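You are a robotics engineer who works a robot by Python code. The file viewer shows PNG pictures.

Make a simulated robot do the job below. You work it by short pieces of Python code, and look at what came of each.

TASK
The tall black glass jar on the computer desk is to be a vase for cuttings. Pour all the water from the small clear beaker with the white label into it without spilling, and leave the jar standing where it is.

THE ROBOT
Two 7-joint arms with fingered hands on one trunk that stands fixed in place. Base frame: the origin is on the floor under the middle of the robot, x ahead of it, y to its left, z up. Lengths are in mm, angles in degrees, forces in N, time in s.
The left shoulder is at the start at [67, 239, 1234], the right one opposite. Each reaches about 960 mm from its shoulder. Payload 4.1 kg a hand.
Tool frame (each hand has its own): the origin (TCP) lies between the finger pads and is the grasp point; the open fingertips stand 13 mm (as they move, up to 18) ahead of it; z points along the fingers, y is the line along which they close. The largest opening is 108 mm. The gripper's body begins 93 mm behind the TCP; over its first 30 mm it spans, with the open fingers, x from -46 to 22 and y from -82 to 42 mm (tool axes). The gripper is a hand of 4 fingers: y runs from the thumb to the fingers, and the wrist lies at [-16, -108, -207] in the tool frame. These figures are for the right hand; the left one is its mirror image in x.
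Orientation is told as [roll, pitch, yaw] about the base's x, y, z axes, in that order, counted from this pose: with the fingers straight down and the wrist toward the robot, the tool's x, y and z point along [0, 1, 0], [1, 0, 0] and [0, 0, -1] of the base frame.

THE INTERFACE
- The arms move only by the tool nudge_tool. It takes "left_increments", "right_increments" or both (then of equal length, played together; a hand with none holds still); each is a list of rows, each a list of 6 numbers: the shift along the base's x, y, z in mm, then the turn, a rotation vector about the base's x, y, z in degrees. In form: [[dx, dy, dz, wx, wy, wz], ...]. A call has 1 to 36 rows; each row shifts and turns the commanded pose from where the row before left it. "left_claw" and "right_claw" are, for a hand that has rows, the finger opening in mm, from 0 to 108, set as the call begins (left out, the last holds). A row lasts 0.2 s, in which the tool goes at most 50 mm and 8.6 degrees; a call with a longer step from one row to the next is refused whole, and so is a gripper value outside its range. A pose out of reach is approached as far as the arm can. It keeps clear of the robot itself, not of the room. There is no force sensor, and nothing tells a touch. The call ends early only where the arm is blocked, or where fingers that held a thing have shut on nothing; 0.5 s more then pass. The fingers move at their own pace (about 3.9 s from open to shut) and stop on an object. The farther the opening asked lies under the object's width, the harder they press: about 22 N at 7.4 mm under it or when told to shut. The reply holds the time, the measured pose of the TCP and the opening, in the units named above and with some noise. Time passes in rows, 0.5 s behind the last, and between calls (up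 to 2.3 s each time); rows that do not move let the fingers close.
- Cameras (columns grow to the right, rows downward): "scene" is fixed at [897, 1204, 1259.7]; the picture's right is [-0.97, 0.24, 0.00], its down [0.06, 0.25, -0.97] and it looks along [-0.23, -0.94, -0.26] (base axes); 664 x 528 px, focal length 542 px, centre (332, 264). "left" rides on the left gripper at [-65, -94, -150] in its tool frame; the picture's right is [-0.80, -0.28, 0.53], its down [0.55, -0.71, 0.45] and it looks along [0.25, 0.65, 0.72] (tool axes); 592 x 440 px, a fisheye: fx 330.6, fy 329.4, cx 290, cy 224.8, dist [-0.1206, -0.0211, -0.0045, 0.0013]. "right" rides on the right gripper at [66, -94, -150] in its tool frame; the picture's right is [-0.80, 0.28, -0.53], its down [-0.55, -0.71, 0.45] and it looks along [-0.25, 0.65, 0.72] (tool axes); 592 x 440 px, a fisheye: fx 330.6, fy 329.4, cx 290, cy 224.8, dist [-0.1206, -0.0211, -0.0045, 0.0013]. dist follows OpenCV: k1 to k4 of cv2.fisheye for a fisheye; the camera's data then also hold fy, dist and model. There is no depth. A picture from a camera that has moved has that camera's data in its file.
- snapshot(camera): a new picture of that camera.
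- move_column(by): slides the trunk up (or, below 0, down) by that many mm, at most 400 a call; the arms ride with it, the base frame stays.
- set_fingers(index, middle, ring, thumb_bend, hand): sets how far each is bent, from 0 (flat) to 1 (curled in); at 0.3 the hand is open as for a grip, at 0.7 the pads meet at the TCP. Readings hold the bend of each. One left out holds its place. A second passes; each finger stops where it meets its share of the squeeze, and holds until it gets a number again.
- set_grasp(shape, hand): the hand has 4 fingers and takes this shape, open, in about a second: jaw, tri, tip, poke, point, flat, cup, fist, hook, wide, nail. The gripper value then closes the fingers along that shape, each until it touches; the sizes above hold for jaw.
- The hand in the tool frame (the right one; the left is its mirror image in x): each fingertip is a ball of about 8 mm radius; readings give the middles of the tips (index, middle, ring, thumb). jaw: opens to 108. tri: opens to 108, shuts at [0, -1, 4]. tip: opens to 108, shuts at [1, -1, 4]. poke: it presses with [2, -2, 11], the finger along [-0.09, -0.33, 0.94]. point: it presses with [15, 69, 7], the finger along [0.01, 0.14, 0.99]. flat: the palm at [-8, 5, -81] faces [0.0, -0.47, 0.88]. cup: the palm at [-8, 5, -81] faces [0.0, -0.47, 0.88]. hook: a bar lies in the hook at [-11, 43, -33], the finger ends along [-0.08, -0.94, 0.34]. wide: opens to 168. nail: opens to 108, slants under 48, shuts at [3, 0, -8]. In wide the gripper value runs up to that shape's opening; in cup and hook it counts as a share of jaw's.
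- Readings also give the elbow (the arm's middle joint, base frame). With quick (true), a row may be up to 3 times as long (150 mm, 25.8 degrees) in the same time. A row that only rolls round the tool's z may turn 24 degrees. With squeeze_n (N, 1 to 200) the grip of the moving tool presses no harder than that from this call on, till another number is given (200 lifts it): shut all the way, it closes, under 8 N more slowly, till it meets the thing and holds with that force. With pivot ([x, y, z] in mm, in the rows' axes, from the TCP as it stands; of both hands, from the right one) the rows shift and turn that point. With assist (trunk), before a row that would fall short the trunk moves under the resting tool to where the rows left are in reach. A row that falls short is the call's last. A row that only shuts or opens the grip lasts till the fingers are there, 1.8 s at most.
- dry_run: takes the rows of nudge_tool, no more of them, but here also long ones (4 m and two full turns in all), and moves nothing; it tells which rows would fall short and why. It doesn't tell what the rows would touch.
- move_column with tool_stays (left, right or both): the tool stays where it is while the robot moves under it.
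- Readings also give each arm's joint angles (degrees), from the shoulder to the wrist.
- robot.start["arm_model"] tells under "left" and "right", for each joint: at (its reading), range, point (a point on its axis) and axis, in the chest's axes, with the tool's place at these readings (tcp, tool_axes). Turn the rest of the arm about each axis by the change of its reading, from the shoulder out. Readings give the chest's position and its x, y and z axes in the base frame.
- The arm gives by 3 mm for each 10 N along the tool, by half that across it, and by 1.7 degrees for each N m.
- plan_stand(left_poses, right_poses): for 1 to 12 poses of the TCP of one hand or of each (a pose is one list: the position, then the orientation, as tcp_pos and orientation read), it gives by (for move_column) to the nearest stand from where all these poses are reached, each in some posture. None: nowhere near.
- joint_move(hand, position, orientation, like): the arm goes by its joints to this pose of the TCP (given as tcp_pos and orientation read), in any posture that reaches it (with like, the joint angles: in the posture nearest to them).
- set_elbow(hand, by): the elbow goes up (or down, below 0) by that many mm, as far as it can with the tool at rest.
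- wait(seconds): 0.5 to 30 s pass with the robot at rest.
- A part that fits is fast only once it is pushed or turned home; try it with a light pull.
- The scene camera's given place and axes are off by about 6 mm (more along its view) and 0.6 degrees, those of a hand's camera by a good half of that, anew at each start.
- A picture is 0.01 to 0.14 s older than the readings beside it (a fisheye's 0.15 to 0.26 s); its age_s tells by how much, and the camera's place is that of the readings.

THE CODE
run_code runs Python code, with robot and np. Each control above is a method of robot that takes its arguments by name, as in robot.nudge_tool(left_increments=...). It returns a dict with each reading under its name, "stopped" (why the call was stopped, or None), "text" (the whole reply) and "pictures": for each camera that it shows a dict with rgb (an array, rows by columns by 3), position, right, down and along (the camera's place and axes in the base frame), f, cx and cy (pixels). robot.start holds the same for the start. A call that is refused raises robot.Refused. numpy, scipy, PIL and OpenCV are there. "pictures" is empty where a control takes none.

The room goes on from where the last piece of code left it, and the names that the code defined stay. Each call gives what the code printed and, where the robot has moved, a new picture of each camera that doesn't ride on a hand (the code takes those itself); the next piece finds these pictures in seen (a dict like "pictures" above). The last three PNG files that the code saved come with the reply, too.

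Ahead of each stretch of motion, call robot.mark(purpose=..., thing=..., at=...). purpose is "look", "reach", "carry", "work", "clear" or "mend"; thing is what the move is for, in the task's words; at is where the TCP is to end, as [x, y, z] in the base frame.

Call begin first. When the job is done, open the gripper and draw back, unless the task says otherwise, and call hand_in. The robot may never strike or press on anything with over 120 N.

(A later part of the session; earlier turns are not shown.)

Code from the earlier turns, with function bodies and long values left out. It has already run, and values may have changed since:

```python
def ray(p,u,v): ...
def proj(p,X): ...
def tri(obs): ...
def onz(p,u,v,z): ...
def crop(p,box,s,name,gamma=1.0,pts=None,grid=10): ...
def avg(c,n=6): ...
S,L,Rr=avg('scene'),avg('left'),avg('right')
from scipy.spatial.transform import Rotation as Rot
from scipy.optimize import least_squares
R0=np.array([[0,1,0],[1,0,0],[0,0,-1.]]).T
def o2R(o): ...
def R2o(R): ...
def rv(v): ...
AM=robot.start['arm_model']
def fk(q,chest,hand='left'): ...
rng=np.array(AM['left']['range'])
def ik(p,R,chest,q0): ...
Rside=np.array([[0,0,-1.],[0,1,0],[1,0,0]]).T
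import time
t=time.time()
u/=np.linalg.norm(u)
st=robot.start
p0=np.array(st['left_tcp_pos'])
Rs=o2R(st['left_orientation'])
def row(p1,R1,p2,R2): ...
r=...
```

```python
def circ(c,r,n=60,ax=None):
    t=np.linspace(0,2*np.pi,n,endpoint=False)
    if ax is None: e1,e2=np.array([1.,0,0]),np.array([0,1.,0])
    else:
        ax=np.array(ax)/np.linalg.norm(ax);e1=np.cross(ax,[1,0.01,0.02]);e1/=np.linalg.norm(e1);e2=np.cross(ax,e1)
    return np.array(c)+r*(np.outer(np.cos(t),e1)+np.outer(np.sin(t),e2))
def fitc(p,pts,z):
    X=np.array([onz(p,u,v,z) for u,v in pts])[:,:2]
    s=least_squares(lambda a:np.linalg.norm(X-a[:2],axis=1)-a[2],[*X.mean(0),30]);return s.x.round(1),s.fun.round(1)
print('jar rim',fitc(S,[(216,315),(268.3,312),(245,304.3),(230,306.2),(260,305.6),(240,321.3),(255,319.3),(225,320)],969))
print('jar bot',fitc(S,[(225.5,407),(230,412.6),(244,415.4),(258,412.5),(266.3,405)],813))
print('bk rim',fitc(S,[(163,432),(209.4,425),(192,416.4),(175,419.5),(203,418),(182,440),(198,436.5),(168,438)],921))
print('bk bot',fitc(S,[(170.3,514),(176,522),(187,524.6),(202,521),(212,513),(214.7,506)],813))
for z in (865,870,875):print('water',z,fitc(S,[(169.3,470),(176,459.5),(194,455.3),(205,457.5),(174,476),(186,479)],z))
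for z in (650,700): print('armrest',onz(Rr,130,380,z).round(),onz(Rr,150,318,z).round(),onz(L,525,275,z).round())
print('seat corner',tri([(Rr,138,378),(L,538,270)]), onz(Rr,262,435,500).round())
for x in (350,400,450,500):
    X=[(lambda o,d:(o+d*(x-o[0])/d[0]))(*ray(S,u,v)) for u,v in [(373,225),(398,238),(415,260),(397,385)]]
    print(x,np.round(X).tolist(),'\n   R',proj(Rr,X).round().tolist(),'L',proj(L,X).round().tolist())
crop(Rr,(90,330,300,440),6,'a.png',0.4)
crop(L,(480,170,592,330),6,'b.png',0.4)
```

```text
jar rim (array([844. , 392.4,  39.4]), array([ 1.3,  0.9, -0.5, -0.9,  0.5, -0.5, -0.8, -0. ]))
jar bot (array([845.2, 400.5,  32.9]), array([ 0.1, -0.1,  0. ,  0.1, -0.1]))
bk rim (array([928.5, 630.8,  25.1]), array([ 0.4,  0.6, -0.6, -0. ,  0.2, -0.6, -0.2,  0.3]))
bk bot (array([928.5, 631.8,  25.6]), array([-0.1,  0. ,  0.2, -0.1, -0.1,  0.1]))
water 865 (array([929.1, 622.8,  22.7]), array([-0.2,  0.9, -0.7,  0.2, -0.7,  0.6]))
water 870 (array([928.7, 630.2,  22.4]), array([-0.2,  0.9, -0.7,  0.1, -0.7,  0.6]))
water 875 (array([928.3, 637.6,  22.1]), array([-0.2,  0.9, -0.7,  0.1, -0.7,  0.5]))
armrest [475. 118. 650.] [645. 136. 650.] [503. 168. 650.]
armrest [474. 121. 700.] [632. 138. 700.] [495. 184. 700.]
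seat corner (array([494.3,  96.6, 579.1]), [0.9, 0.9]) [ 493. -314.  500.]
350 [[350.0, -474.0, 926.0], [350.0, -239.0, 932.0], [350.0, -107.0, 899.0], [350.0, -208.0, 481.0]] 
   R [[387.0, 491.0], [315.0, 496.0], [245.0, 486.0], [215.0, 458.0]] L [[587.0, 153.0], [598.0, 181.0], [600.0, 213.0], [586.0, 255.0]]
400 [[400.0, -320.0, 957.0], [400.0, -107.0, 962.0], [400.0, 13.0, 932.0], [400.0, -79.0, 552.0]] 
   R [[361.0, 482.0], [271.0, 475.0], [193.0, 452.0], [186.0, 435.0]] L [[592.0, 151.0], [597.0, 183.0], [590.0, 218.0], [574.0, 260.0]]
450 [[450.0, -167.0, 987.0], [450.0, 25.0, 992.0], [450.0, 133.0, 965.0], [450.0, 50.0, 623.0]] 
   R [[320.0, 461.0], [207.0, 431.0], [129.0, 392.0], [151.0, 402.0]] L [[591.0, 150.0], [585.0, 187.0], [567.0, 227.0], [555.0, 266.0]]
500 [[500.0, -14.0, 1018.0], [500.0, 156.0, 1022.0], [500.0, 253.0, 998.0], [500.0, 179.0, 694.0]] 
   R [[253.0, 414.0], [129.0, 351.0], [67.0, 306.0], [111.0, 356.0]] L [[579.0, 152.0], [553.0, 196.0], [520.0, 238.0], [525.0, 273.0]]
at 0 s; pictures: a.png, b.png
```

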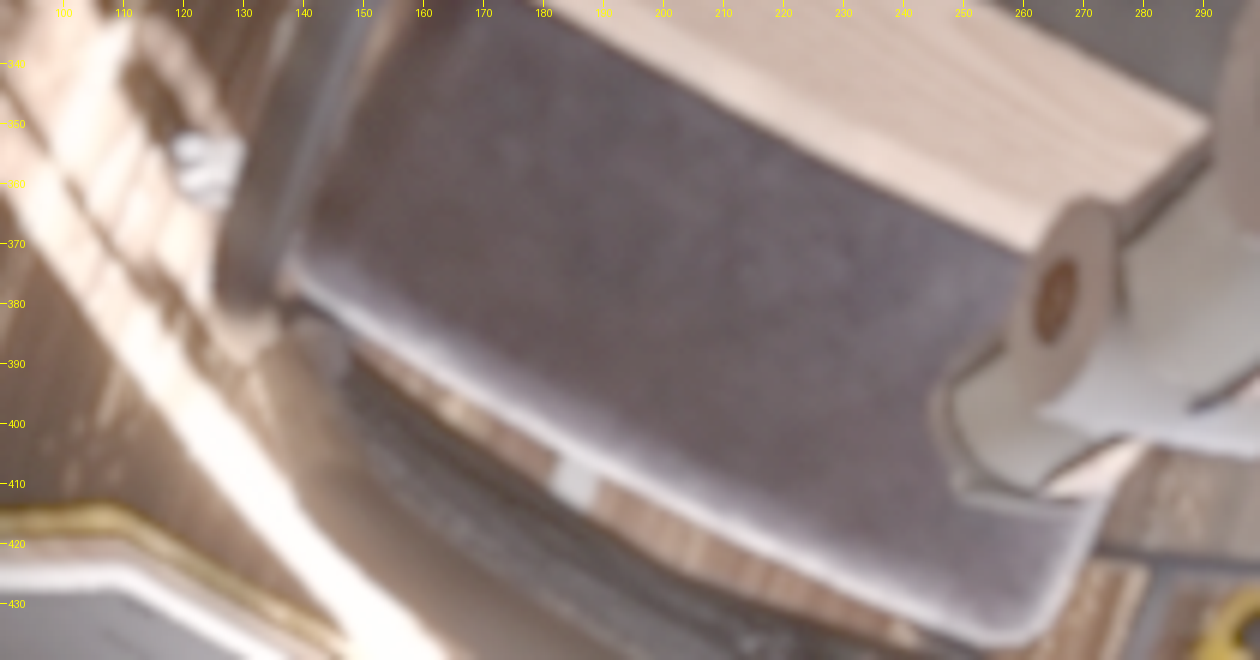

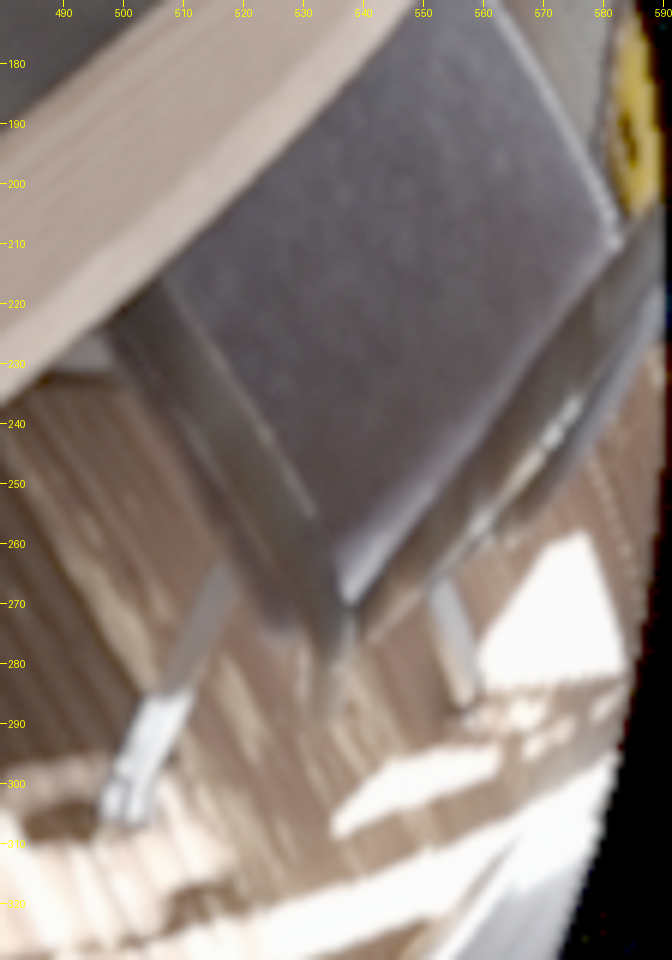

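```python
DZ=230
B=np.array([925.5,635,812.]);BH=108;BR=25.2
J=np.array([841,404,971.]);JR=39
def Rgrasp(yaw,pitch): return rv([0,0,yaw])@rv([0,pitch,0])@Rside
def az(a): return np.array([np.cos(np.radians(a)),np.sin(np.radians(a)),0])
def pourpose(pg,Rg,axaz,dyaw,tilt,lip):
    # axaz: azimuth of the tilt axis at the grasp; dyaw: turn about vertical on the way
    d=az(axaz-90);lip0=B+[0,0,BH]+BR*d
    Q=rv([0,0,dyaw])@rv(az(axaz)*tilt)
    return lip+Q@(pg-lip0),Q@Rg
def dry(poses,p,R,dz=0):
    rows=[]
    for a,b in poses:
        a=np.array(a)+[0,0,dz];rows.append(row(p,R,a,b));p,R=a,b
    return robot.dry_run(left_increments=rows)['text'].split('\n')[0]
def sim(poses,p,R,q,ch,n=25):
    q=np.array(q,float)
    for a,b in poses:
        w=Rot.from_matrix(b@R.T).as_rotvec(degrees=True);mx=0
        for s in np.linspace(0,1,n+1)[1:]:
            q2,e=ik(p+(a-p)*s,rv(w*s)@R,ch,q);mx=max(mx,abs(q2-q).max());q=q2
        print('   ',np.round(a),q.round(),'e',round(e,1),'step',round(mx),'elbow',fk(q,ch)[2][3].round(),'wrist',fk(q,ch)[2][5].round());p,R=a,b
    return q
ch=np.array([4.4,3.2,1234.2-DZ])
for yaw,pitch in [(-8,16),(0,16),(8,16)]:
    Rg=Rgrasp(yaw,pitch);pg=np.array([B[0],B[1],868])+az(yaw)*2
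    axaz=yaw+25;dyaw=15-axaz;d=az(15-90)
    lip=J-d*14
    poses=[(pg-Rg[:,2]*100,Rg),(pg,Rg),(pg+[-10,-5,80],Rg)]+[pourpose(pg,Rg,axaz,dyaw,t,lip+[0,0,h]) for t,h in [(30,65),(60,32),(90,20),(115,18)]]
    print(yaw,pitch,dry(poses,p0,Rs,DZ))
    sim(poses,p0-[0,0,DZ],Rs,st['left_joint angles'],ch,12)
```

```text
-8 16 every row is in reach
    [832. 648. 896.] [ 37.  45.  -2.  68.  -1. -40. 122.] e 0.0 step 14 elbow [312. 481. 819.] wrist [616. 569. 937.]
    [927. 635. 868.] [ 57.  37.  -5.  26. -17. -18. 130.] e 0.0 step 6 elbow [410. 406. 892.] wrist [711. 556. 910.]
    [917. 630. 948.] [ 56.  41.  -7.  43.  -3. -33. 119.] e 0.0 step 2 elbow [399. 430. 898.] wrist [701. 551. 990.]
    [ 827.  463. 1003.] [ 44.  42. -16.  89. -15. -66. 107.] e 0.0 step 6 elbow [352. 452. 836.] wrist [ 613.  374. 1033.]
    [824. 473. 998.] [ 44.  49. -26.  88. -23. -61.  94.] e 0.0 step 1 elbow [335. 487. 859.] wrist [ 613.  373. 1008.]
    [ 826.  468. 1015.] [ 47.  56. -36.  87. -29. -57.  80.] e 0.0 step 1 elbow [330. 510. 894.] wrist [ 614.  369. 1003.]
    [ 830.  454. 1033.] [ 51.  60. -45.  86. -32. -53.  66.] e 0.0 step 1 elbow [331. 521. 926.] wrist [ 616.  363. 1004.]
0 16 every row is in reach
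    [831. 635. 896.] [ 37.  44.  -7.  69. -12. -48. 135.] e 0.0 step 14 elbow [318. 474. 817.] wrist [628. 527. 937.]
    [928. 635. 868.] [ 58.  37. -15.  24. -27. -26. 151.] e 0.0 step 7 elbow [413. 403. 894.] wrist [724. 527. 909.]
    [918. 630. 948.] [ 57.  40. -12.  41. -14. -38. 134.] e 0.0 step 2 elbow [405. 423. 901.] wrist [714. 522. 990.]
    [ 827.  463. 1003.] [ 44.  45. -20.  89. -13. -67. 111.] e 0.0 step 7 elbow [347. 468. 850.] wrist [ 613.  374. 1033.]
    [824. 473. 998.] [ 45.  52. -30.  88. -21. -62.  98.] e 0.0 step 1 elbow [332. 499. 874.] wrist [ 613.  373. 1008.]
    [ 826.  468. 1015.] [ 49.  58. -40.  87. -28. -58.  83.] e 0.0 step 1 elbow [329. 518. 910.] wrist [ 614.  369. 1003.]
    [ 830.  454. 1033.] [ 53.  62. -49.  86. -31. -54.  69.] e 0.0 step 1 elbow [330. 526. 941.] wrist [ 616.  363. 1004.]
8 16 every row is in reach
    [832. 622. 896.] [ 40.  44. -14.  68. -18. -58. 146.] e 0.0 step 16 elbow [330. 469. 825.] wrist [646. 486. 937.]
    [927. 635. 868.] [ 62.  36. -26.  19. -28. -33. 164.] e 0.0 step 8 elbow [425. 388. 908.] wrist [741. 500. 909.]
    [917. 630. 948.] [ 60.  40. -20.  37. -18. -45. 147.] e 0.0 step 2 elbow [414. 414. 913.] wrist [731. 495. 990.]
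    [ 827.  463. 1003.] [ 45.  50. -25.  90. -11. -68. 116.] e 0.0 step 7 elbow [342. 486. 868.] wrist [ 613.  374. 1033.]
    [824. 473. 998.] [ 46.  56. -35.  88. -20. -63. 103.] e 0.0 step 1 elbow [329. 511. 894.] wrist [ 613.  373. 1008.]
    [ 826.  468. 1015.] [ 51.  61. -46.  87. -26. -60.  87.] e 0.0 step 1 elbow [327. 525. 928.] wrist [ 614.  369. 1003.]
    [ 830.  454. 1033.] [ 56.  64. -54.  87. -30. -55.  72.] e 0.0 step 1 elbow [330. 530. 957.] wrist [ 616.  363. 1004.]
at 0 s; pictures: scene
```

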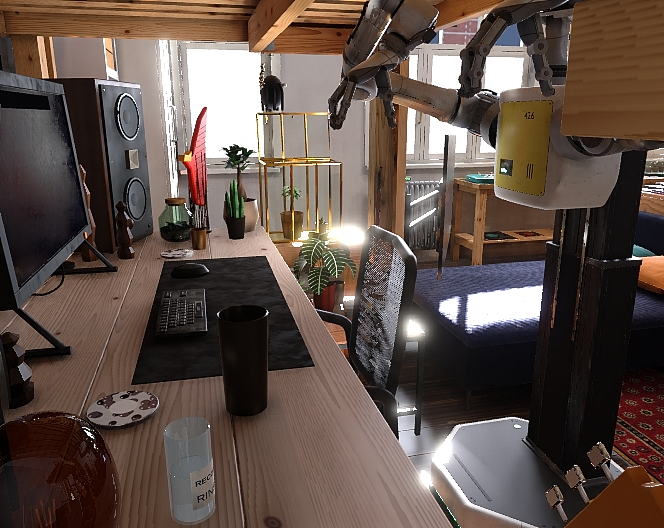

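```python
def show(r):
    print('stopped',r['stopped'],'t',r['t'],'tcp',r['left_tcp_pos'],r['left_orientation'],'w',r['left_width'],'\n q',r['left_joint angles'],'elbow',r['left_elbow'],'chest',r['chest position'],'\n tips',r['left_fingertips'],r['left_bend'],'\n right',r['right_tcp_pos'],r['right_elbow'])
def pose(r): return np.array(r['left_tcp_pos']),o2R(r['left_orientation'])
def ease(n,a=0.3):
    t=(np.arange(n)+.5)/n;v=np.minimum(1,np.minimum(t,1-t)/a);v=np.sin(v*np.pi/2);return np.cumsum(v)/v.sum()
def line(p,R,a,b,n):
    w=Rot.from_matrix(b@R.T).as_rotvec(degrees=True)
    return [(p+(np.array(a)-p)*s,rv(w*s)@R) for s in ease(n)]
def rows_of(poses):
    p,R=CMD;rows=[]
    for a,b in poses: rows.append(row(p,R,a,b));p,R=np.array(a),b
    return rows
def go(poses,**k):
    global CMD,last
    last=robot.nudge_tool(left_increments=rows_of(poses),**k);CMD=(np.array(poses[-1][0]),poses[-1][1]);show(last)
    p,R=pose(last);print(' err',(p-CMD[0]).round(1),Rot.from_matrix(R@CMD[1].T).as_rotvec(degrees=True).round(2))
    if last['stopped']: print(last['text'])
    return last
YAW,PITCH=-7,16
Rg=Rgrasp(YAW,PITCH);pg=np.array([B[0],B[1],868])+az(YAW)*2
pre=pg-Rg[:,2]*100
robot.mark(purpose='reach',thing='small clear beaker with the white label',at=pre.round().tolist())
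r=robot.move_column(by=-250);show(r)
CMD=pose(r)
path=line(*CMD,pre,Rg,18)
d1=robot.dry_run(left_increments=rows_of(path+[(pg+az(20)*6,Rg)]))['text'];print(d1)
if r['stopped'] is None and d1.startswith('every'):
    go(path,left_claw=90)
    L1=avg('left',4);S1=avg('scene',3)
    crop(L1,(0,0,592,440),2,'a.png',0.8,grid=40)
```

```text
stopped None t 3.6 tcp [466.5, 487.1, 1043.2] [-0.2, 0.1, 0.0] w 107.7 
 q [-9.0, 100.1, 46.8, 120.2, 97.8, -86.0, 35.2] elbow [82.3, 613.4, 1071.9] chest [2.6, 2.3, 985.1] 
 tips [[-9.5, 61.0, 4.2], [9.8, 61.0, 3.9], [27.6, 62.2, 0.1], [7.6, -60.5, 1.4]] [0.3, 0.3, 0.3, 0.3] 
 right [553.1, 97.8, 993.2] [463.1, -241.3, 1111.6]
every row is in reach
left fingertips at the last pose, as now bent (base frame): [[946.0, 696.0, 876.0], [940.0, 696.0, 858.0], [932.0, 698.0, 842.0], [925.0, 575.0, 861.0]]
stopped None t 8.9 tcp [830.5, 645.5, 896.0] [-73.8, 0.1, 83.2] w 91.9 
 q [38.7, 40.7, 5.2, 70.5, -2.1, -45.2, 113.8] elbow [329.2, 462.1, 790.6] chest [4.0, 2.4, 983.5] 
 tips [[-8.7, 52.4, 4.1], [9.6, 53.2, 3.6], [28.0, 53.4, 0.2], [6.6, -53.9, 3.2]] [0.36, 0.37, 0.37, 0.35] 
 right [553.2, 98.8, 991.8] [463.2, -237.4, 1105.7]
 err [-1.6 -1.   0.4] [-0.08  0.21  0.2 ]
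at 9 s; pictures: scene, a.png
```

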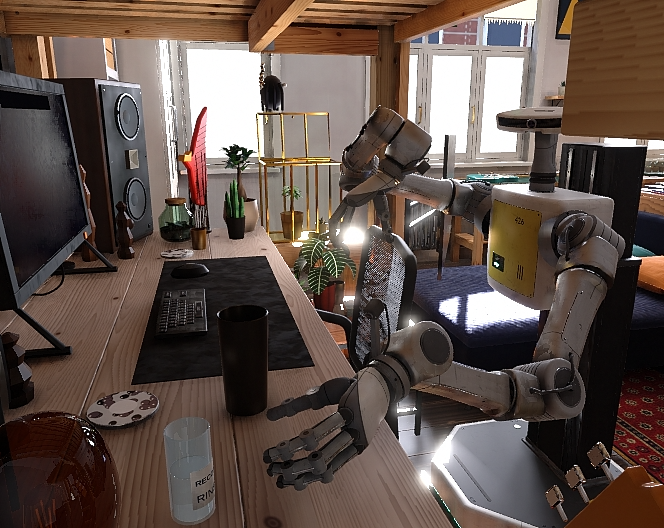

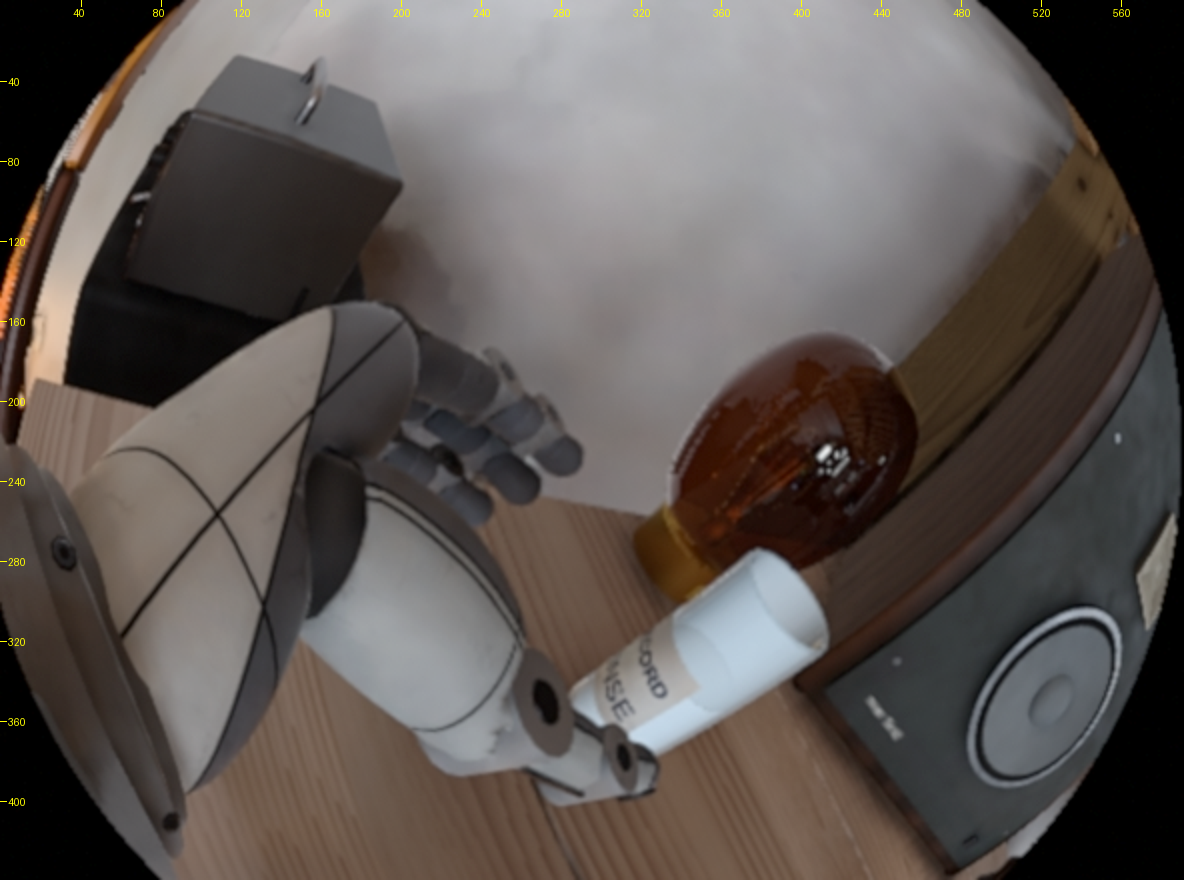

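```python
p,R=pose(last);tips=np.array(last['left_fingertips'])@R.T+p
print(tips)
M=np.r_[circ(B,BR),circ(B+[0,0,BH],BR),tips]
crop(L1,(220,190,440,410),5,'a.png',0.7,pts=proj(L1,M))
crop(S1,(150,370,350,528),6,'b.png',0.6,pts=proj(S1,M))
print('globe',tri([(S,48,482),(Rr,98,42),(L1,398,228)]))
print('top',tri([(S,186.3,428),(Rr,84,70.5),(L1,393,301)]))
```

```text
[[843.02550483 696.79023649 903.11922534]
 [837.57023345 698.21576105 885.68397674]
 [829.25110262 699.37978381 868.96281908]
 [825.3394764  591.82088329 888.86337435]]
globe (array([1043.7,  723.2,  923.5]), [14.0, 4.4, 9.9])
top (array([924.2, 630. , 915.2]), [6.2, 5.7, 6.1])
at 9 s; pictures: a.png, b.png
```

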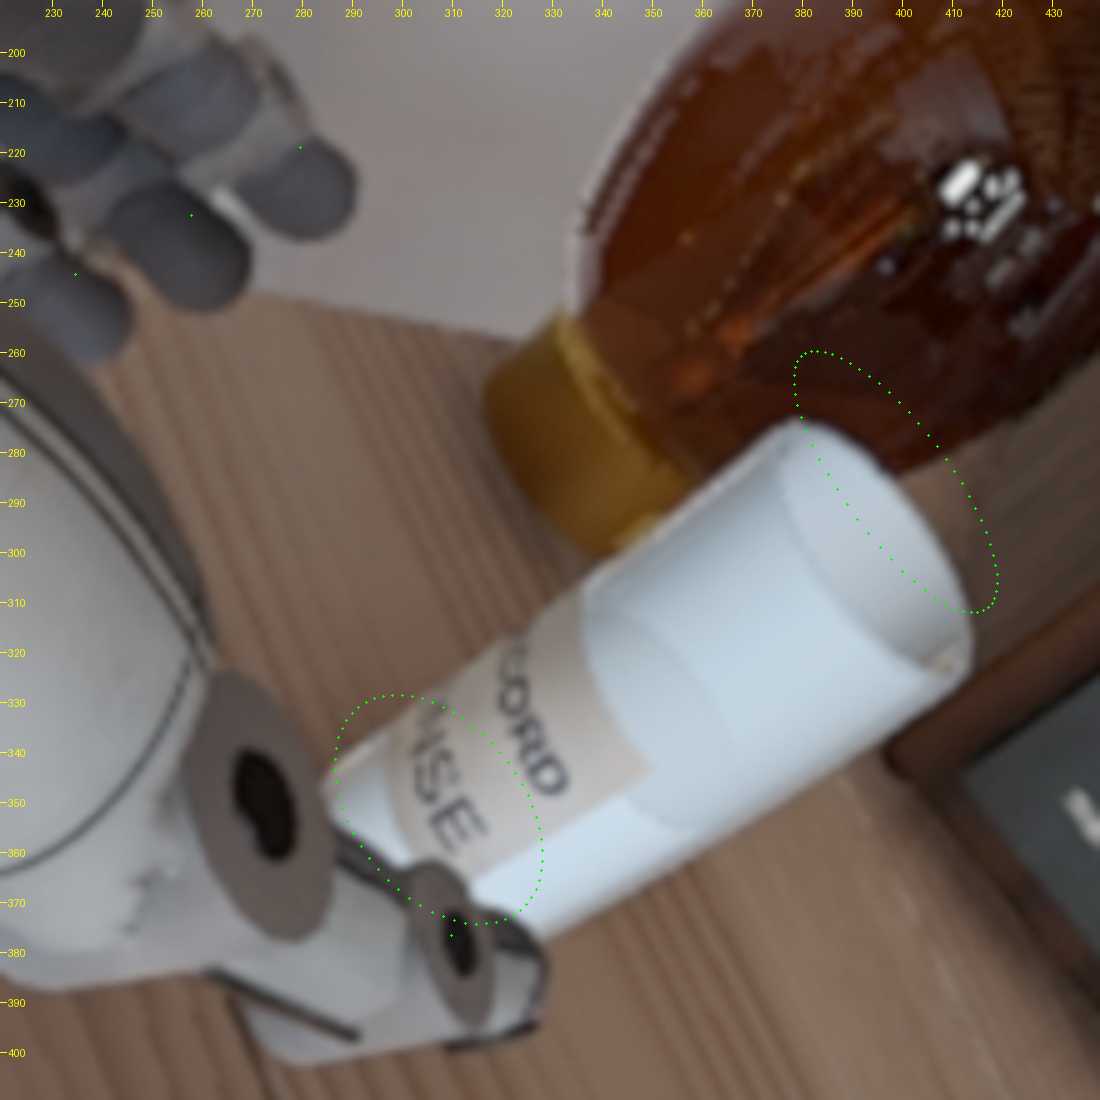

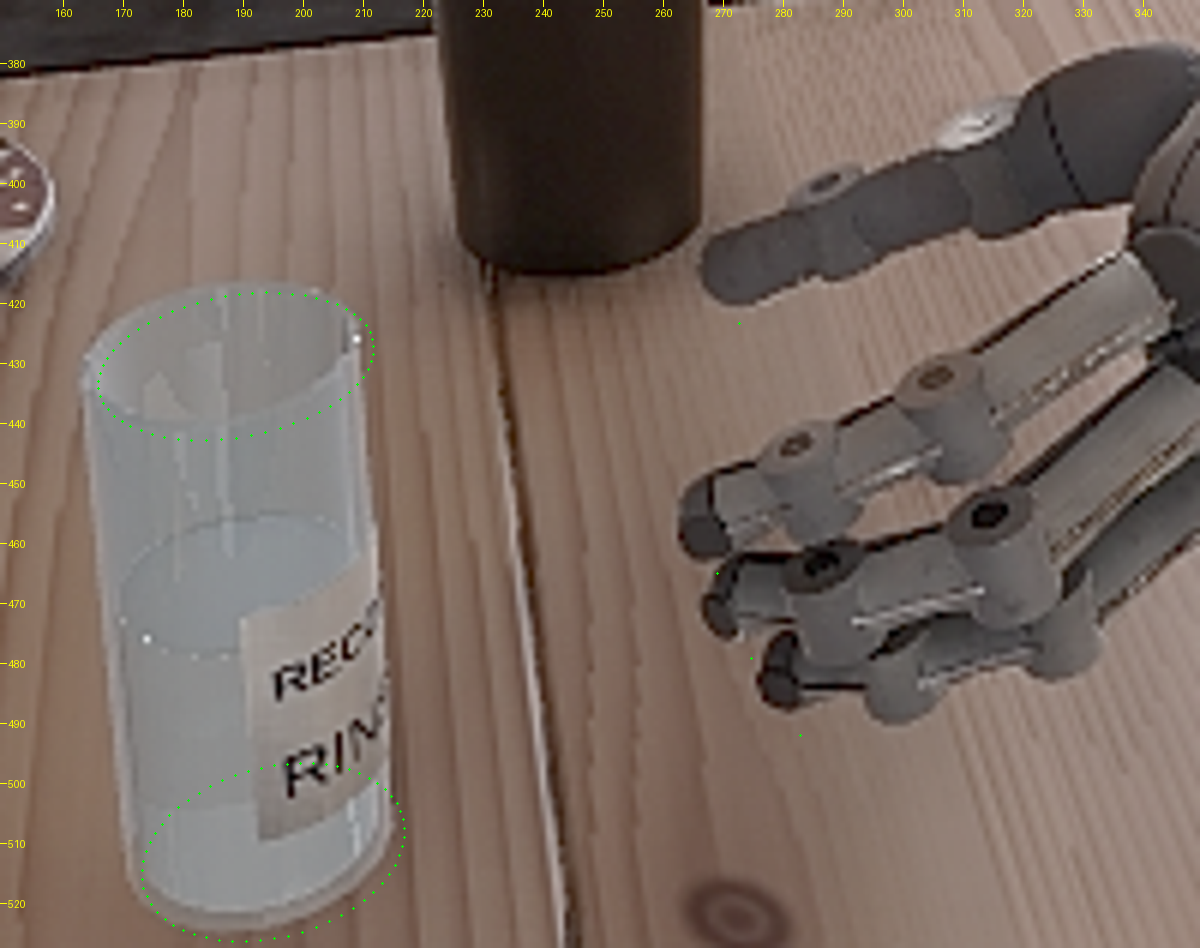

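```python
r1=last
def tipsof(r,h): return np.array(r[h+'_fingertips'])@o2R(r[h+'_orientation']).T+np.array(r[h+'_tcp_pos'])
R1=avg('right',4)
crop(S,(315,55,575,145),5,'a.png',0.55,pts=proj(S,np.r_[tipsof(st,'left'),tipsof(st,'right')]))
print(proj(S,np.r_[tipsof(st,'left'),tipsof(st,'right')]).round(1))
crop(Rr,(230,180,390,425),4,'b.png',0.7,pts=proj(Rr,tipsof(st,'right')))
print(proj(Rr,tipsof(st,'right')).round(1))
crop(R1,(20,0,280,200),5,'c.png',0.7)
```

```text
[[465.4  98.9]
 [472.   98.2]
 [477.7  94.7]
 [549.5  97. ]
 [339.  131.6]
 [336.5 131.4]
 [334.4 129.3]
 [393.6 130.3]]
[[300.4 207.9]
 [321.9 222.4]
 [344.7 233.9]
 [262.4 384.9]]
at 9 s; pictures: a.png, b.png, c.png
```

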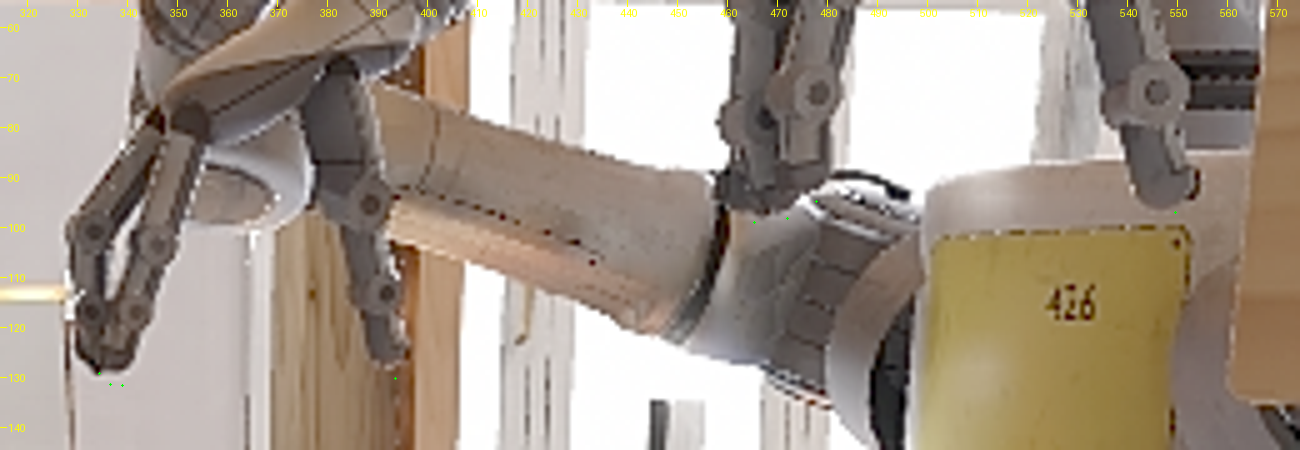

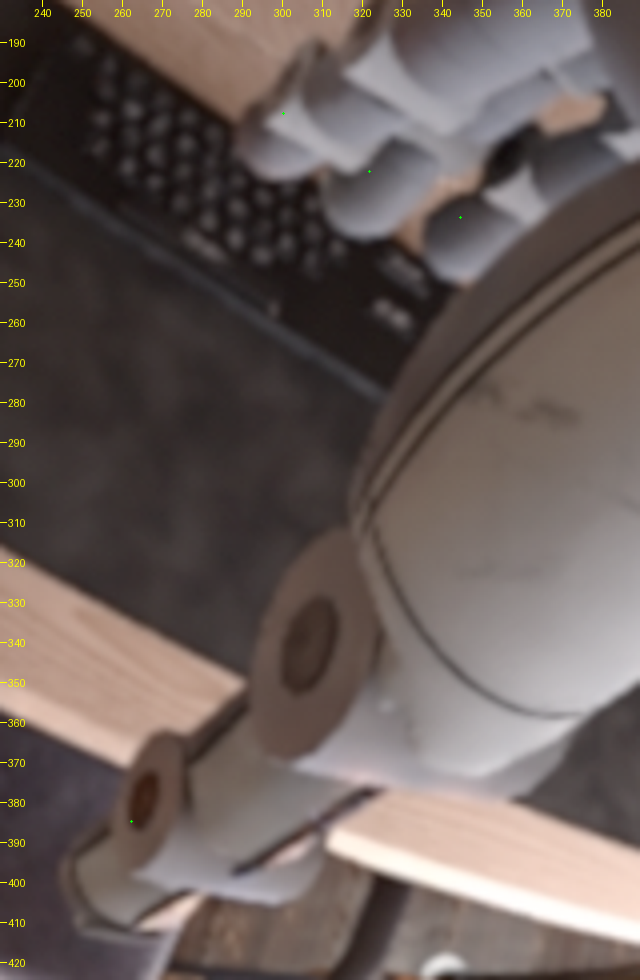

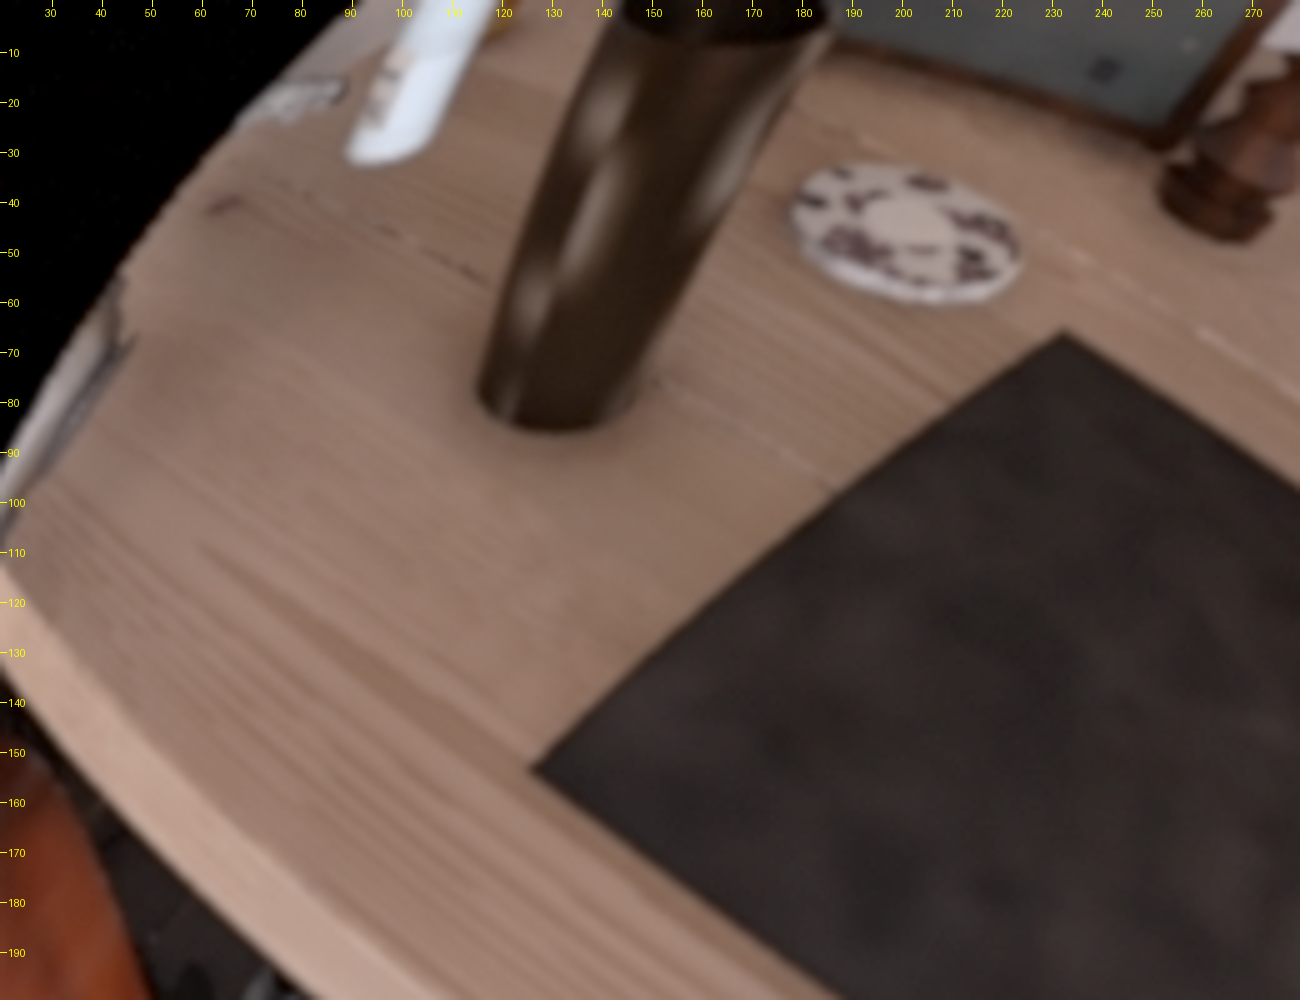

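```python
def corr(p,c):
    A=np.c_[p['right'],p['down'],p['along']];q=dict(p)
    q['position']=p['position']+A@c[:3];A2=A@rv(c[3:])
    q['right'],q['down'],q['along']=A2.T;return q
views={'S':(S,0),'L':(L,1),'R':(Rr,2),'L1':(L1,1),'R1':(R1,2)}
tl0,tr0,tl1=tipsof(st,'left'),tipsof(st,'right'),tipsof(r1,'left')
known=[('S',tl0[3],(547.3,89.7),1.2),('S',tl0[2],(475,87.5),1.5),('S',tl0[0],(463,91),1.5),('S',tr0[3],(391.8,124.2),1.2),('S',tr0[0],(337.5,124.8),1.2),
('S',tl1[3],(273,413.7),1.2),('S',tl1[0],(269.7,455.5),1.2),('S',tl1[1],(273.8,469),1.5),('S',tl1[2],(283,481.3),1.5),
('L1',tl1[0],(280.5,227.3),2.5),('L1',tl1[1],(259.3,241.3),2.5),('L1',tl1[2],(235.5,252),2.5),('L1',tl1[3],(314.5,385.5),3),
('R',tr0[0],(299,214.5),2.5),('R',tr0[1],(320.5,229),2.5),('R',tr0[2],(345,240),2.5),('R',tr0[3],(259,397),3.5)]
pts={'mat far':[('S',130.5,384.3),('L',382.3,134.2),('R',189.3,141),('R1',232,65.3)],
'mat near':[('S',314.3,365.3),('L',447.5,216),('R',111.8,234.8),('R1',125,153.3)],
'knot':[('S',272,522.3),('L',288.7,264.7),('R',49,113.8),('R1',64.3,40.5)],
'logo':[('L',282,159),('R',142,63.7),('L1',442.5,358.5)],
'spk':[('L',281,112),('R',185,41),('L1',524,348.5)]}
rims={'jt':[('S',[(216.5,315),(268,312),(245,304.3),(230,306.2),(260,305.6),(240,321.3),(255,319.3),(225,320)]),
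  ('L',[(338.3,168),(343,158),(359,150.3),(369,154.5),(351,178.5),(342,176),(365,172)]),
  ('R',[(103.3,112),(110,101.7),(122,98.6),(133,103),(137.3,111),(122,124),(108,120)]),
  ('R1',[(150,5.5),(165,8.5),(180,5.5)])],
'jb':[('S',[(225.5,407),(230,412.6),(244,415.4),(258,412.5),(266.3,405)]),('L',[(373,213),(380,214.5),(388,210.5),(392.5,202)]),('R',[(98,168),(108,173.3),(115,171.5)]),('R1',[(115,79),(130,86),(142,83)])],
'bt':[('S',[(163,432),(209.4,425),(192,416.4),(175,419.5),(203,418),(182,440),(198,436.5),(168,438)]),
  ('L1',[(379,273),(390,279),(402,291),(411,307),(414,319),(408,324.5),(392,313),(380,296),(374.5,281)]),('R',[(86,64.3),(91.5,68),(78,69)])],
'bb':[('S',[(170.3,514),(176,522),(187,524.6),(202,521),(212,513),(214.7,506)]),('L',[(285,237),(291,238.3),(299,234),(302,228)]),('R',[(70.2,104),(75,108),(83,104.5)]),('R1',[(89,30.5),(95,32.5),(104,29.5)]),('L1',[(284.3,350)])]}
def geo(x):
    g=x[18:28] # desk, jx,jy,jtop,jr,jrb,bx,by,btop,br
    return {'jt':([g[1],g[2],g[3]],g[4]),'jb':([g[1],g[2],g[0]+1],g[5]),'bt':([g[6],g[7],g[8]],g[9]),'bb':([g[6],g[7],g[0]],g[9])}
def cdist(p,c,r,uv,ax=None):
    C=proj(p,circ(c,r,240,ax));out=[]
    for q in np.array(uv,float):
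        i=np.argmin(((C-q)**2).sum(1));t=C[(i+1)%240]-C[i-1];t/=np.linalg.norm(t);e=q-C[i];out.append(t[0]*e[1]-t[1]*e[0])
    return np.array(out)
def res(x,verbose=False):
    V={k:corr(p,x[6*i:6*i+6]) for k,(p,i) in views.items()};o=[]
    o+=list(x[:6]/[5,5,9,.5,.5,.5])+list(x[6:12]/[3,3,4,.3,.3,.3])+list(x[12:18]/[3,3,4,.3,.3,.3])
    for v,X,uv,s in known:
        e=proj(V[v],X)[0]-uv;o+=list(e/s)
        if verbose:print(v,e.round(1),end='; ')
    for i,(k,ob) in enumerate(pts.items()):
        for v,a,b in ob:
            e=proj(V[v],x[28+3*i:31+3*i])[0]-[a,b];o+=list(e/0.9)
            if verbose:print(k,v,e.round(1),end='; ')
    G=geo(x)
    for k,ob in rims.items():
        for v,uv in ob:
            e=cdist(V[v],*G[k],uv);o+=list(e/1.2)
            if verbose:print('\n',k,v,e.round(1),end='')
    return np.array(o)
def bundle():
    x0=np.r_[np.zeros(18),812,842,403,970,39,33,926,631,920,25,np.concatenate([tri([(views[v][0],a,b) for v,a,b in ob])[0] for ob in pts.values()])]
    s=least_squares(res,x0,diff_step=None,x_scale='jac');res(s.x,True)
    sd=np.sqrt(np.diag(np.linalg.inv(s.jac.T@s.jac)))
    print('\ncams',s.x[:18].reshape(3,6).round(2),'\ngeo',s.x[18:28].round(1),'\nsd',sd[18:28].round(1),s.x[28:].reshape(-1,3).round(1));return s.x
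X=bundle()
```

```text
S [-0.1 -0.2]; S [ 0.7 -0.3]; S [0.4 0.6]; S [ 0.3 -0.1]; S [0.1 0.7]; S [-0.1  0.9]; S [-0.3 -0.5]; S [1.3 0.1]; S [0.3 0.4]; L1 [-0.1 -1.3]; L1 [-0.9 -1.7]; L1 [-0.4 -0.6]; L1 [-2.5 -0.6]; R [-0.3 -1.5]; R [ 0.4 -1.2]; R [-0.5 -0.5]; R [ 0.5 -0.2]; mat far S [0.3 0.1]; mat far L [-0.7 -0. ]; mat far R [ 0.1 -0.2]; mat far R1 [0.3 0.4]; mat near S [-0.2 -0.2]; mat near L [0.  0.4]; mat near R [-1.1 -0.3]; mat near R1 [0.7 0.3]; knot S [-0.  0.]; knot L [0.3 0.5]; knot R [ 0.3 -0.2]; knot R1 [ 0.1 -0.3]; logo L [0.6 0.2]; logo R [0.3 0.6]; logo L1 [ 0.1 -0.6]; spk L [-0.4 -0.3]; spk R [-0.3 -0.4]; spk L1 [-0.   0.4]; 
 jt S [ 1.   2.4  0.  -0.1  0.7  0.4  0.6  0.4]
 jt L [-0.1 -0.4 -0.3 -0.2 -0.7 -0.4 -0.9]
 jt R [-0.2 -0.3 -0.4 -0.7  0.  -0.  -0.8]
 jt R1 [-0.6  0.2 -1.4]
 jb S [ 0.5 -0.1 -0.2 -0.1  0.1]
 jb L [-0.9 -0.3 -0.2  0.1]
 jb R [ 0.2  0.1 -0.1]
 jb R1 [0.2 0.2 0.1]
 bt S [-0.   0.8 -0.3 -0.1  0.2 -0.6 -0.2 -0.2]
 bt L1 [ 0.  -1.1 -0.8 -0.8  0.1  0.1 -0.8 -0.6 -0.1]
 bt R [ 1.4 -0.   0.1]
 bb S [0.6 0.3 0.2 0.  0.1 0.3]
 bb L [ 1.7 -0.4 -0.5  0.1]
 bb R [-0.2  0.1  0.1]
 bb R1 [-0.2  0.4  0.6]
 bb L1 [-0.3]
cams [[ 0.04  4.85 -3.97 -0.42  0.09  0.21]
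 [-2.19 -6.14  1.52 -0.38  0.43  0.15]
 [ 1.13 -4.1   7.17 -0.08  0.06  0.11]] 
geo [801.4 846.2 406.6 962.9  36.9  32.5 930.4 634.1 911.5  25.3] 
sd [1.2 1.  1.2 0.9 0.6 0.9 0.9 0.9 0.7 0.4] [[1036.7  286.3  802.6]
 [ 709.1  292.3  803.6]
 [ 841.3  680.7  802.8]
 [1140.7  565.1  848.9]
 [1180.4  480.8  963.4]]
at 9 s; pictures: none, as the robot has not moved
```

```python
B=np.array([930.4,634.1,801.8]);BH=109.7;BR=25.3
J=np.array([846.2,406.6,963.]);JR=37
pg=np.array([B[0],B[1],858])+az(YAW)*1.5+[0.8,0.5,0]
path=line(*CMD,pg,Rg,8)
d1=robot.dry_run(left_increments=rows_of(path))['text'];print(d1)
print(robot.dry_run(left_increments=rows_of(path+[(pg+az(20)*4,Rg)]))['text'])
if d1.startswith('every'):
    robot.mark(purpose='reach',thing='small clear beaker with the white label',at=pg.round().tolist())
    go(path)
    L2=avg('left',3);S2=avg('scene',2)
    M=np.r_[circ(B,BR),circ(B+[0,0,BH],BR),tipsof(last,'left')]
    print(tipsof(last,'left')-B)
    crop(L2,(170,130,440,440),4,'a.png',0.7,pts=proj(corr(L2,X[6:12]),M))
    crop(S2,(100,350,350,528),5,'b.png',0.6,pts=proj(corr(S2,X[:6]),M))
```

```text
every row is in reach
left fingertips at the last pose, as now bent (base frame): [[944.0, 685.0, 865.0], [939.0, 686.0, 848.0], [930.0, 687.0, 831.0], [927.0, 581.0, 851.0]]
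every row is in reach
left fingertips at the last pose, as now bent (base frame): [[948.0, 687.0, 865.0], [943.0, 687.0, 848.0], [934.0, 689.0, 831.0], [930.0, 582.0, 851.0]]
stopped None t 11.6 tcp [931.3, 633.3, 859.2] [-73.9, 0.1, 83.2] w 91.9 
 q [58.2, 34.7, 3.3, 29.1, -18.9, -22.1, 123.1] elbow [414.2, 397.6, 871.8] chest [4.4, 2.3, 983.5] 
 tips [[-8.7, 52.4, 4.1], [9.6, 53.2, 3.6], [28.0, 53.4, 0.2], [6.6, -53.9, 3.2]] [0.36, 0.37, 0.37, 0.35] 
 right [553.2, 98.8, 991.8] [461.9, -235.4, 1105.9]
 err [-1.4 -1.1  1.2] [-0.09  0.11  0.2 ]
[[ 13.413001    50.49174699  64.53032236]
 [  7.98794986  51.91365091  47.08535147]
 [ -0.30219323  53.07419137  30.34956128]
 [ -4.24799383 -54.48060699  50.2655349 ]]
at 12 s; pictures: scene, a.png, b.png
```

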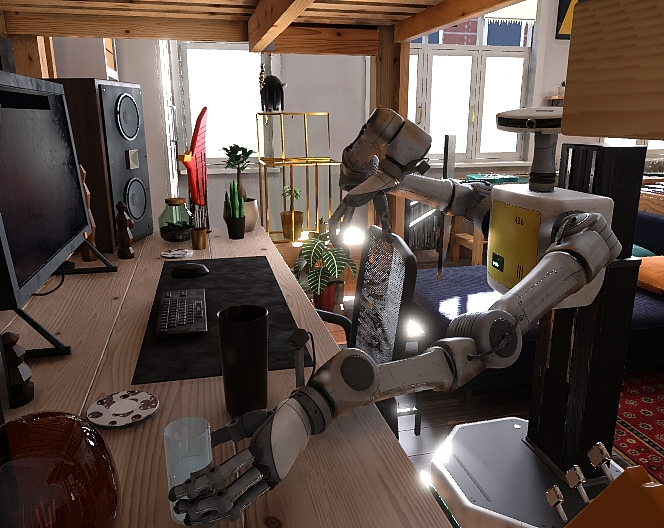

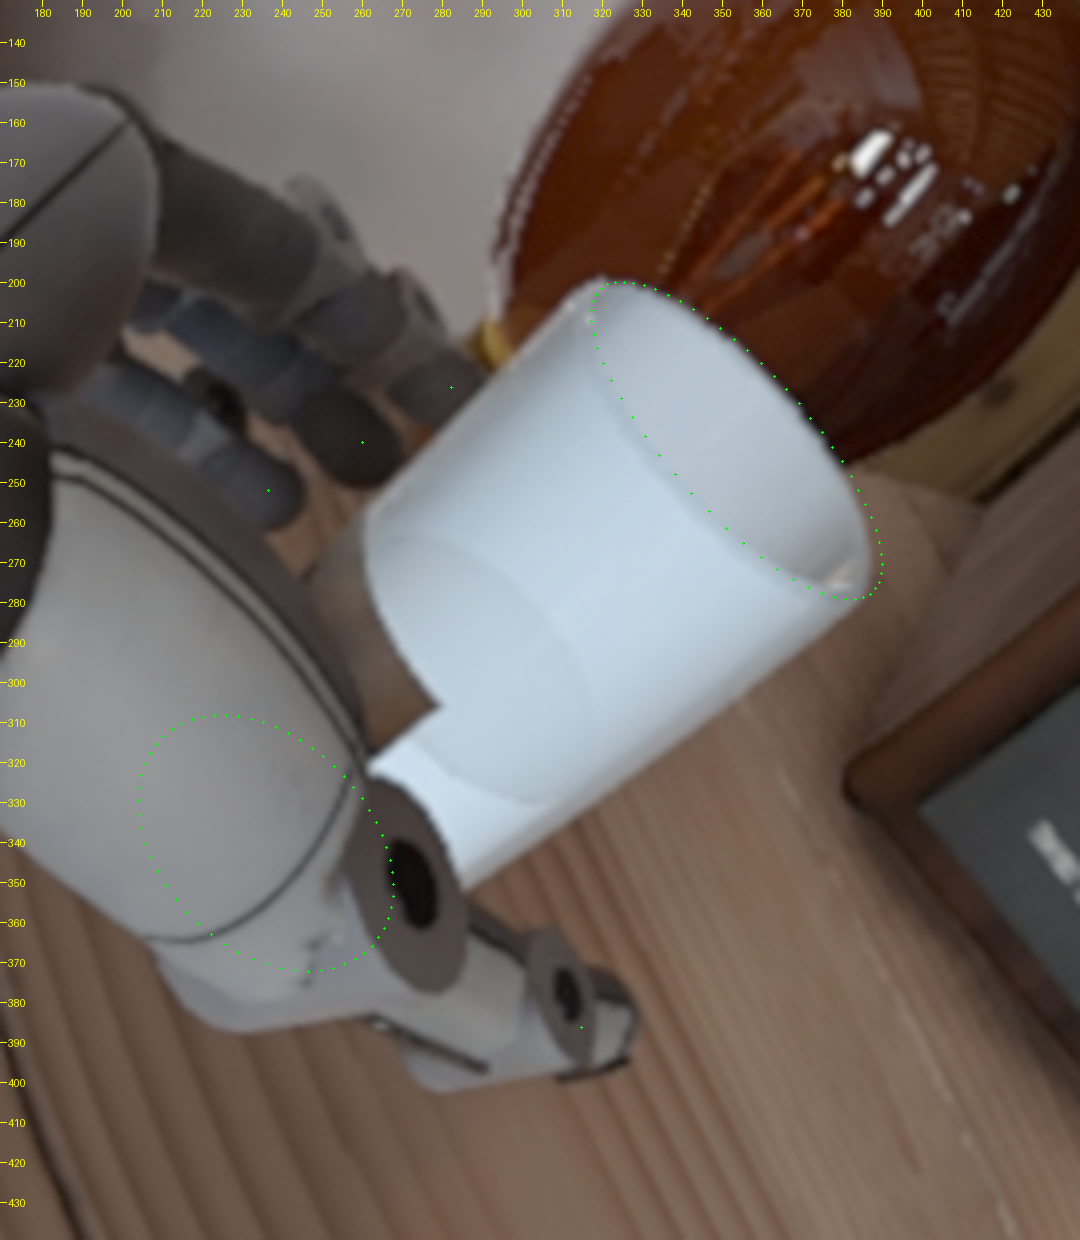

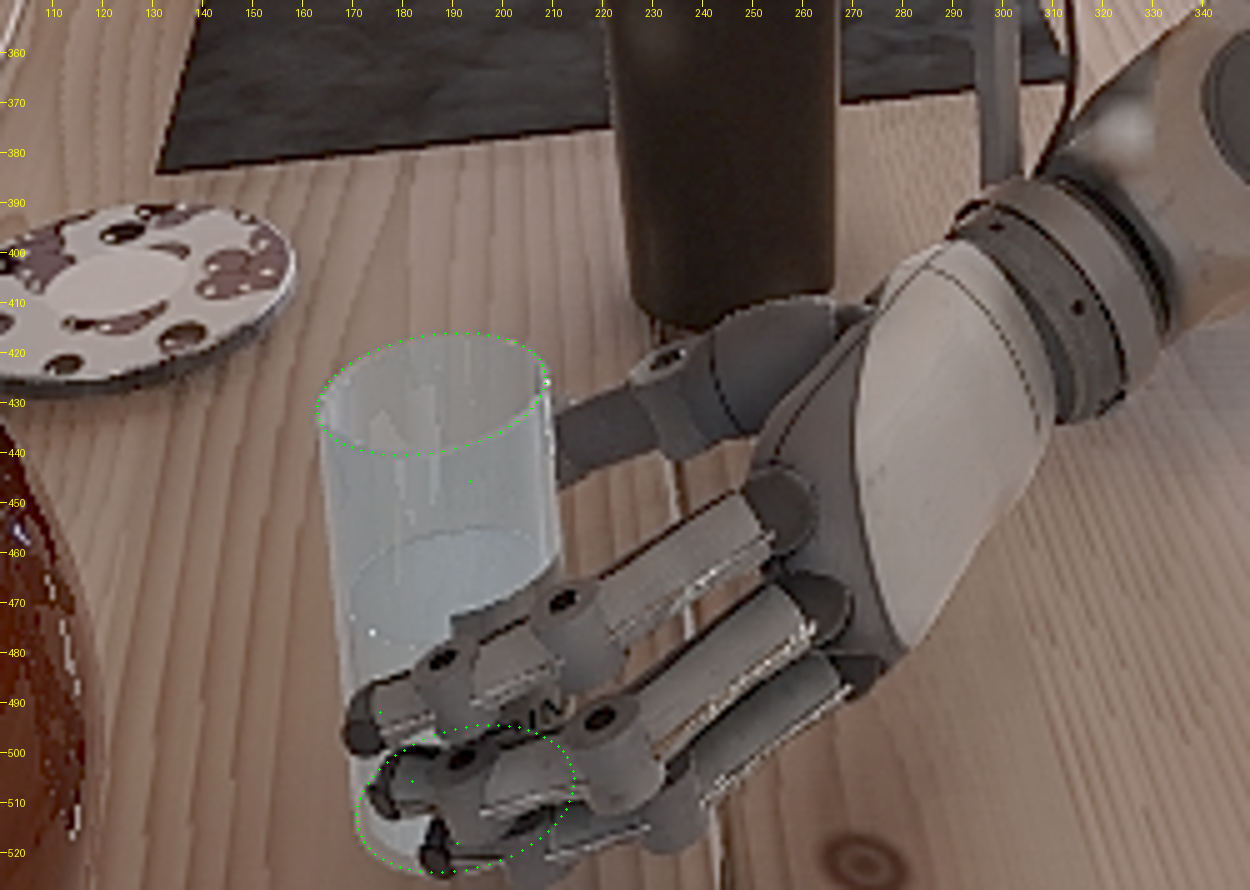

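```python
go([CMD]*2,left_claw=38,squeeze_n=16)
L3=avg('left',3);S3=avg('scene',2)
M=np.r_[circ(B,BR),circ(B+[0,0,BH],BR),tipsof(last,'left')]
print(tipsof(last,'left')-B, np.linalg.norm((tipsof(last,'left')-B)[:,:2],axis=1))
crop(L3,(170,130,440,440),4,'a.png',0.7,pts=proj(corr(L3,X[6:12]),M))
crop(S3,(100,350,350,528),5,'b.png',0.6,pts=proj(corr(S3,X[:6]),M))
```

```text
stopped None t 13.7 tcp [931.3, 633.3, 858.9] [-73.8, 0.0, 83.2] w 41.7 
 q [58.2, 34.7, 3.3, 29.0, -19.0, -22.0, 123.2] elbow [414.2, 397.6, 871.8] chest [4.5, 2.2, 983.5] 
 tips [[-8.9, 27.6, 3.7], [10.2, 27.7, 4.6], [27.6, 29.0, 0.2], [3.1, -31.5, 3.5]] [0.55, 0.55, 0.55, 0.55] 
 right [553.2, 98.8, 991.8] [461.9, -235.4, 1105.9]
 err [-1.4 -1.1  0.9] [0.02 0.2  0.2 ]
[[ 10.16159606  25.89114894  64.61434671]
 [  5.74037589  26.51905596  46.02164532]
 [ -3.12156507  28.88498807  30.54009605]
 [ -0.35112872 -32.37396822  53.1466207 ]] [27.81383879 27.13323137 29.0531703  32.37587234]
at 14 s; pictures: scene, a.png, b.png
```

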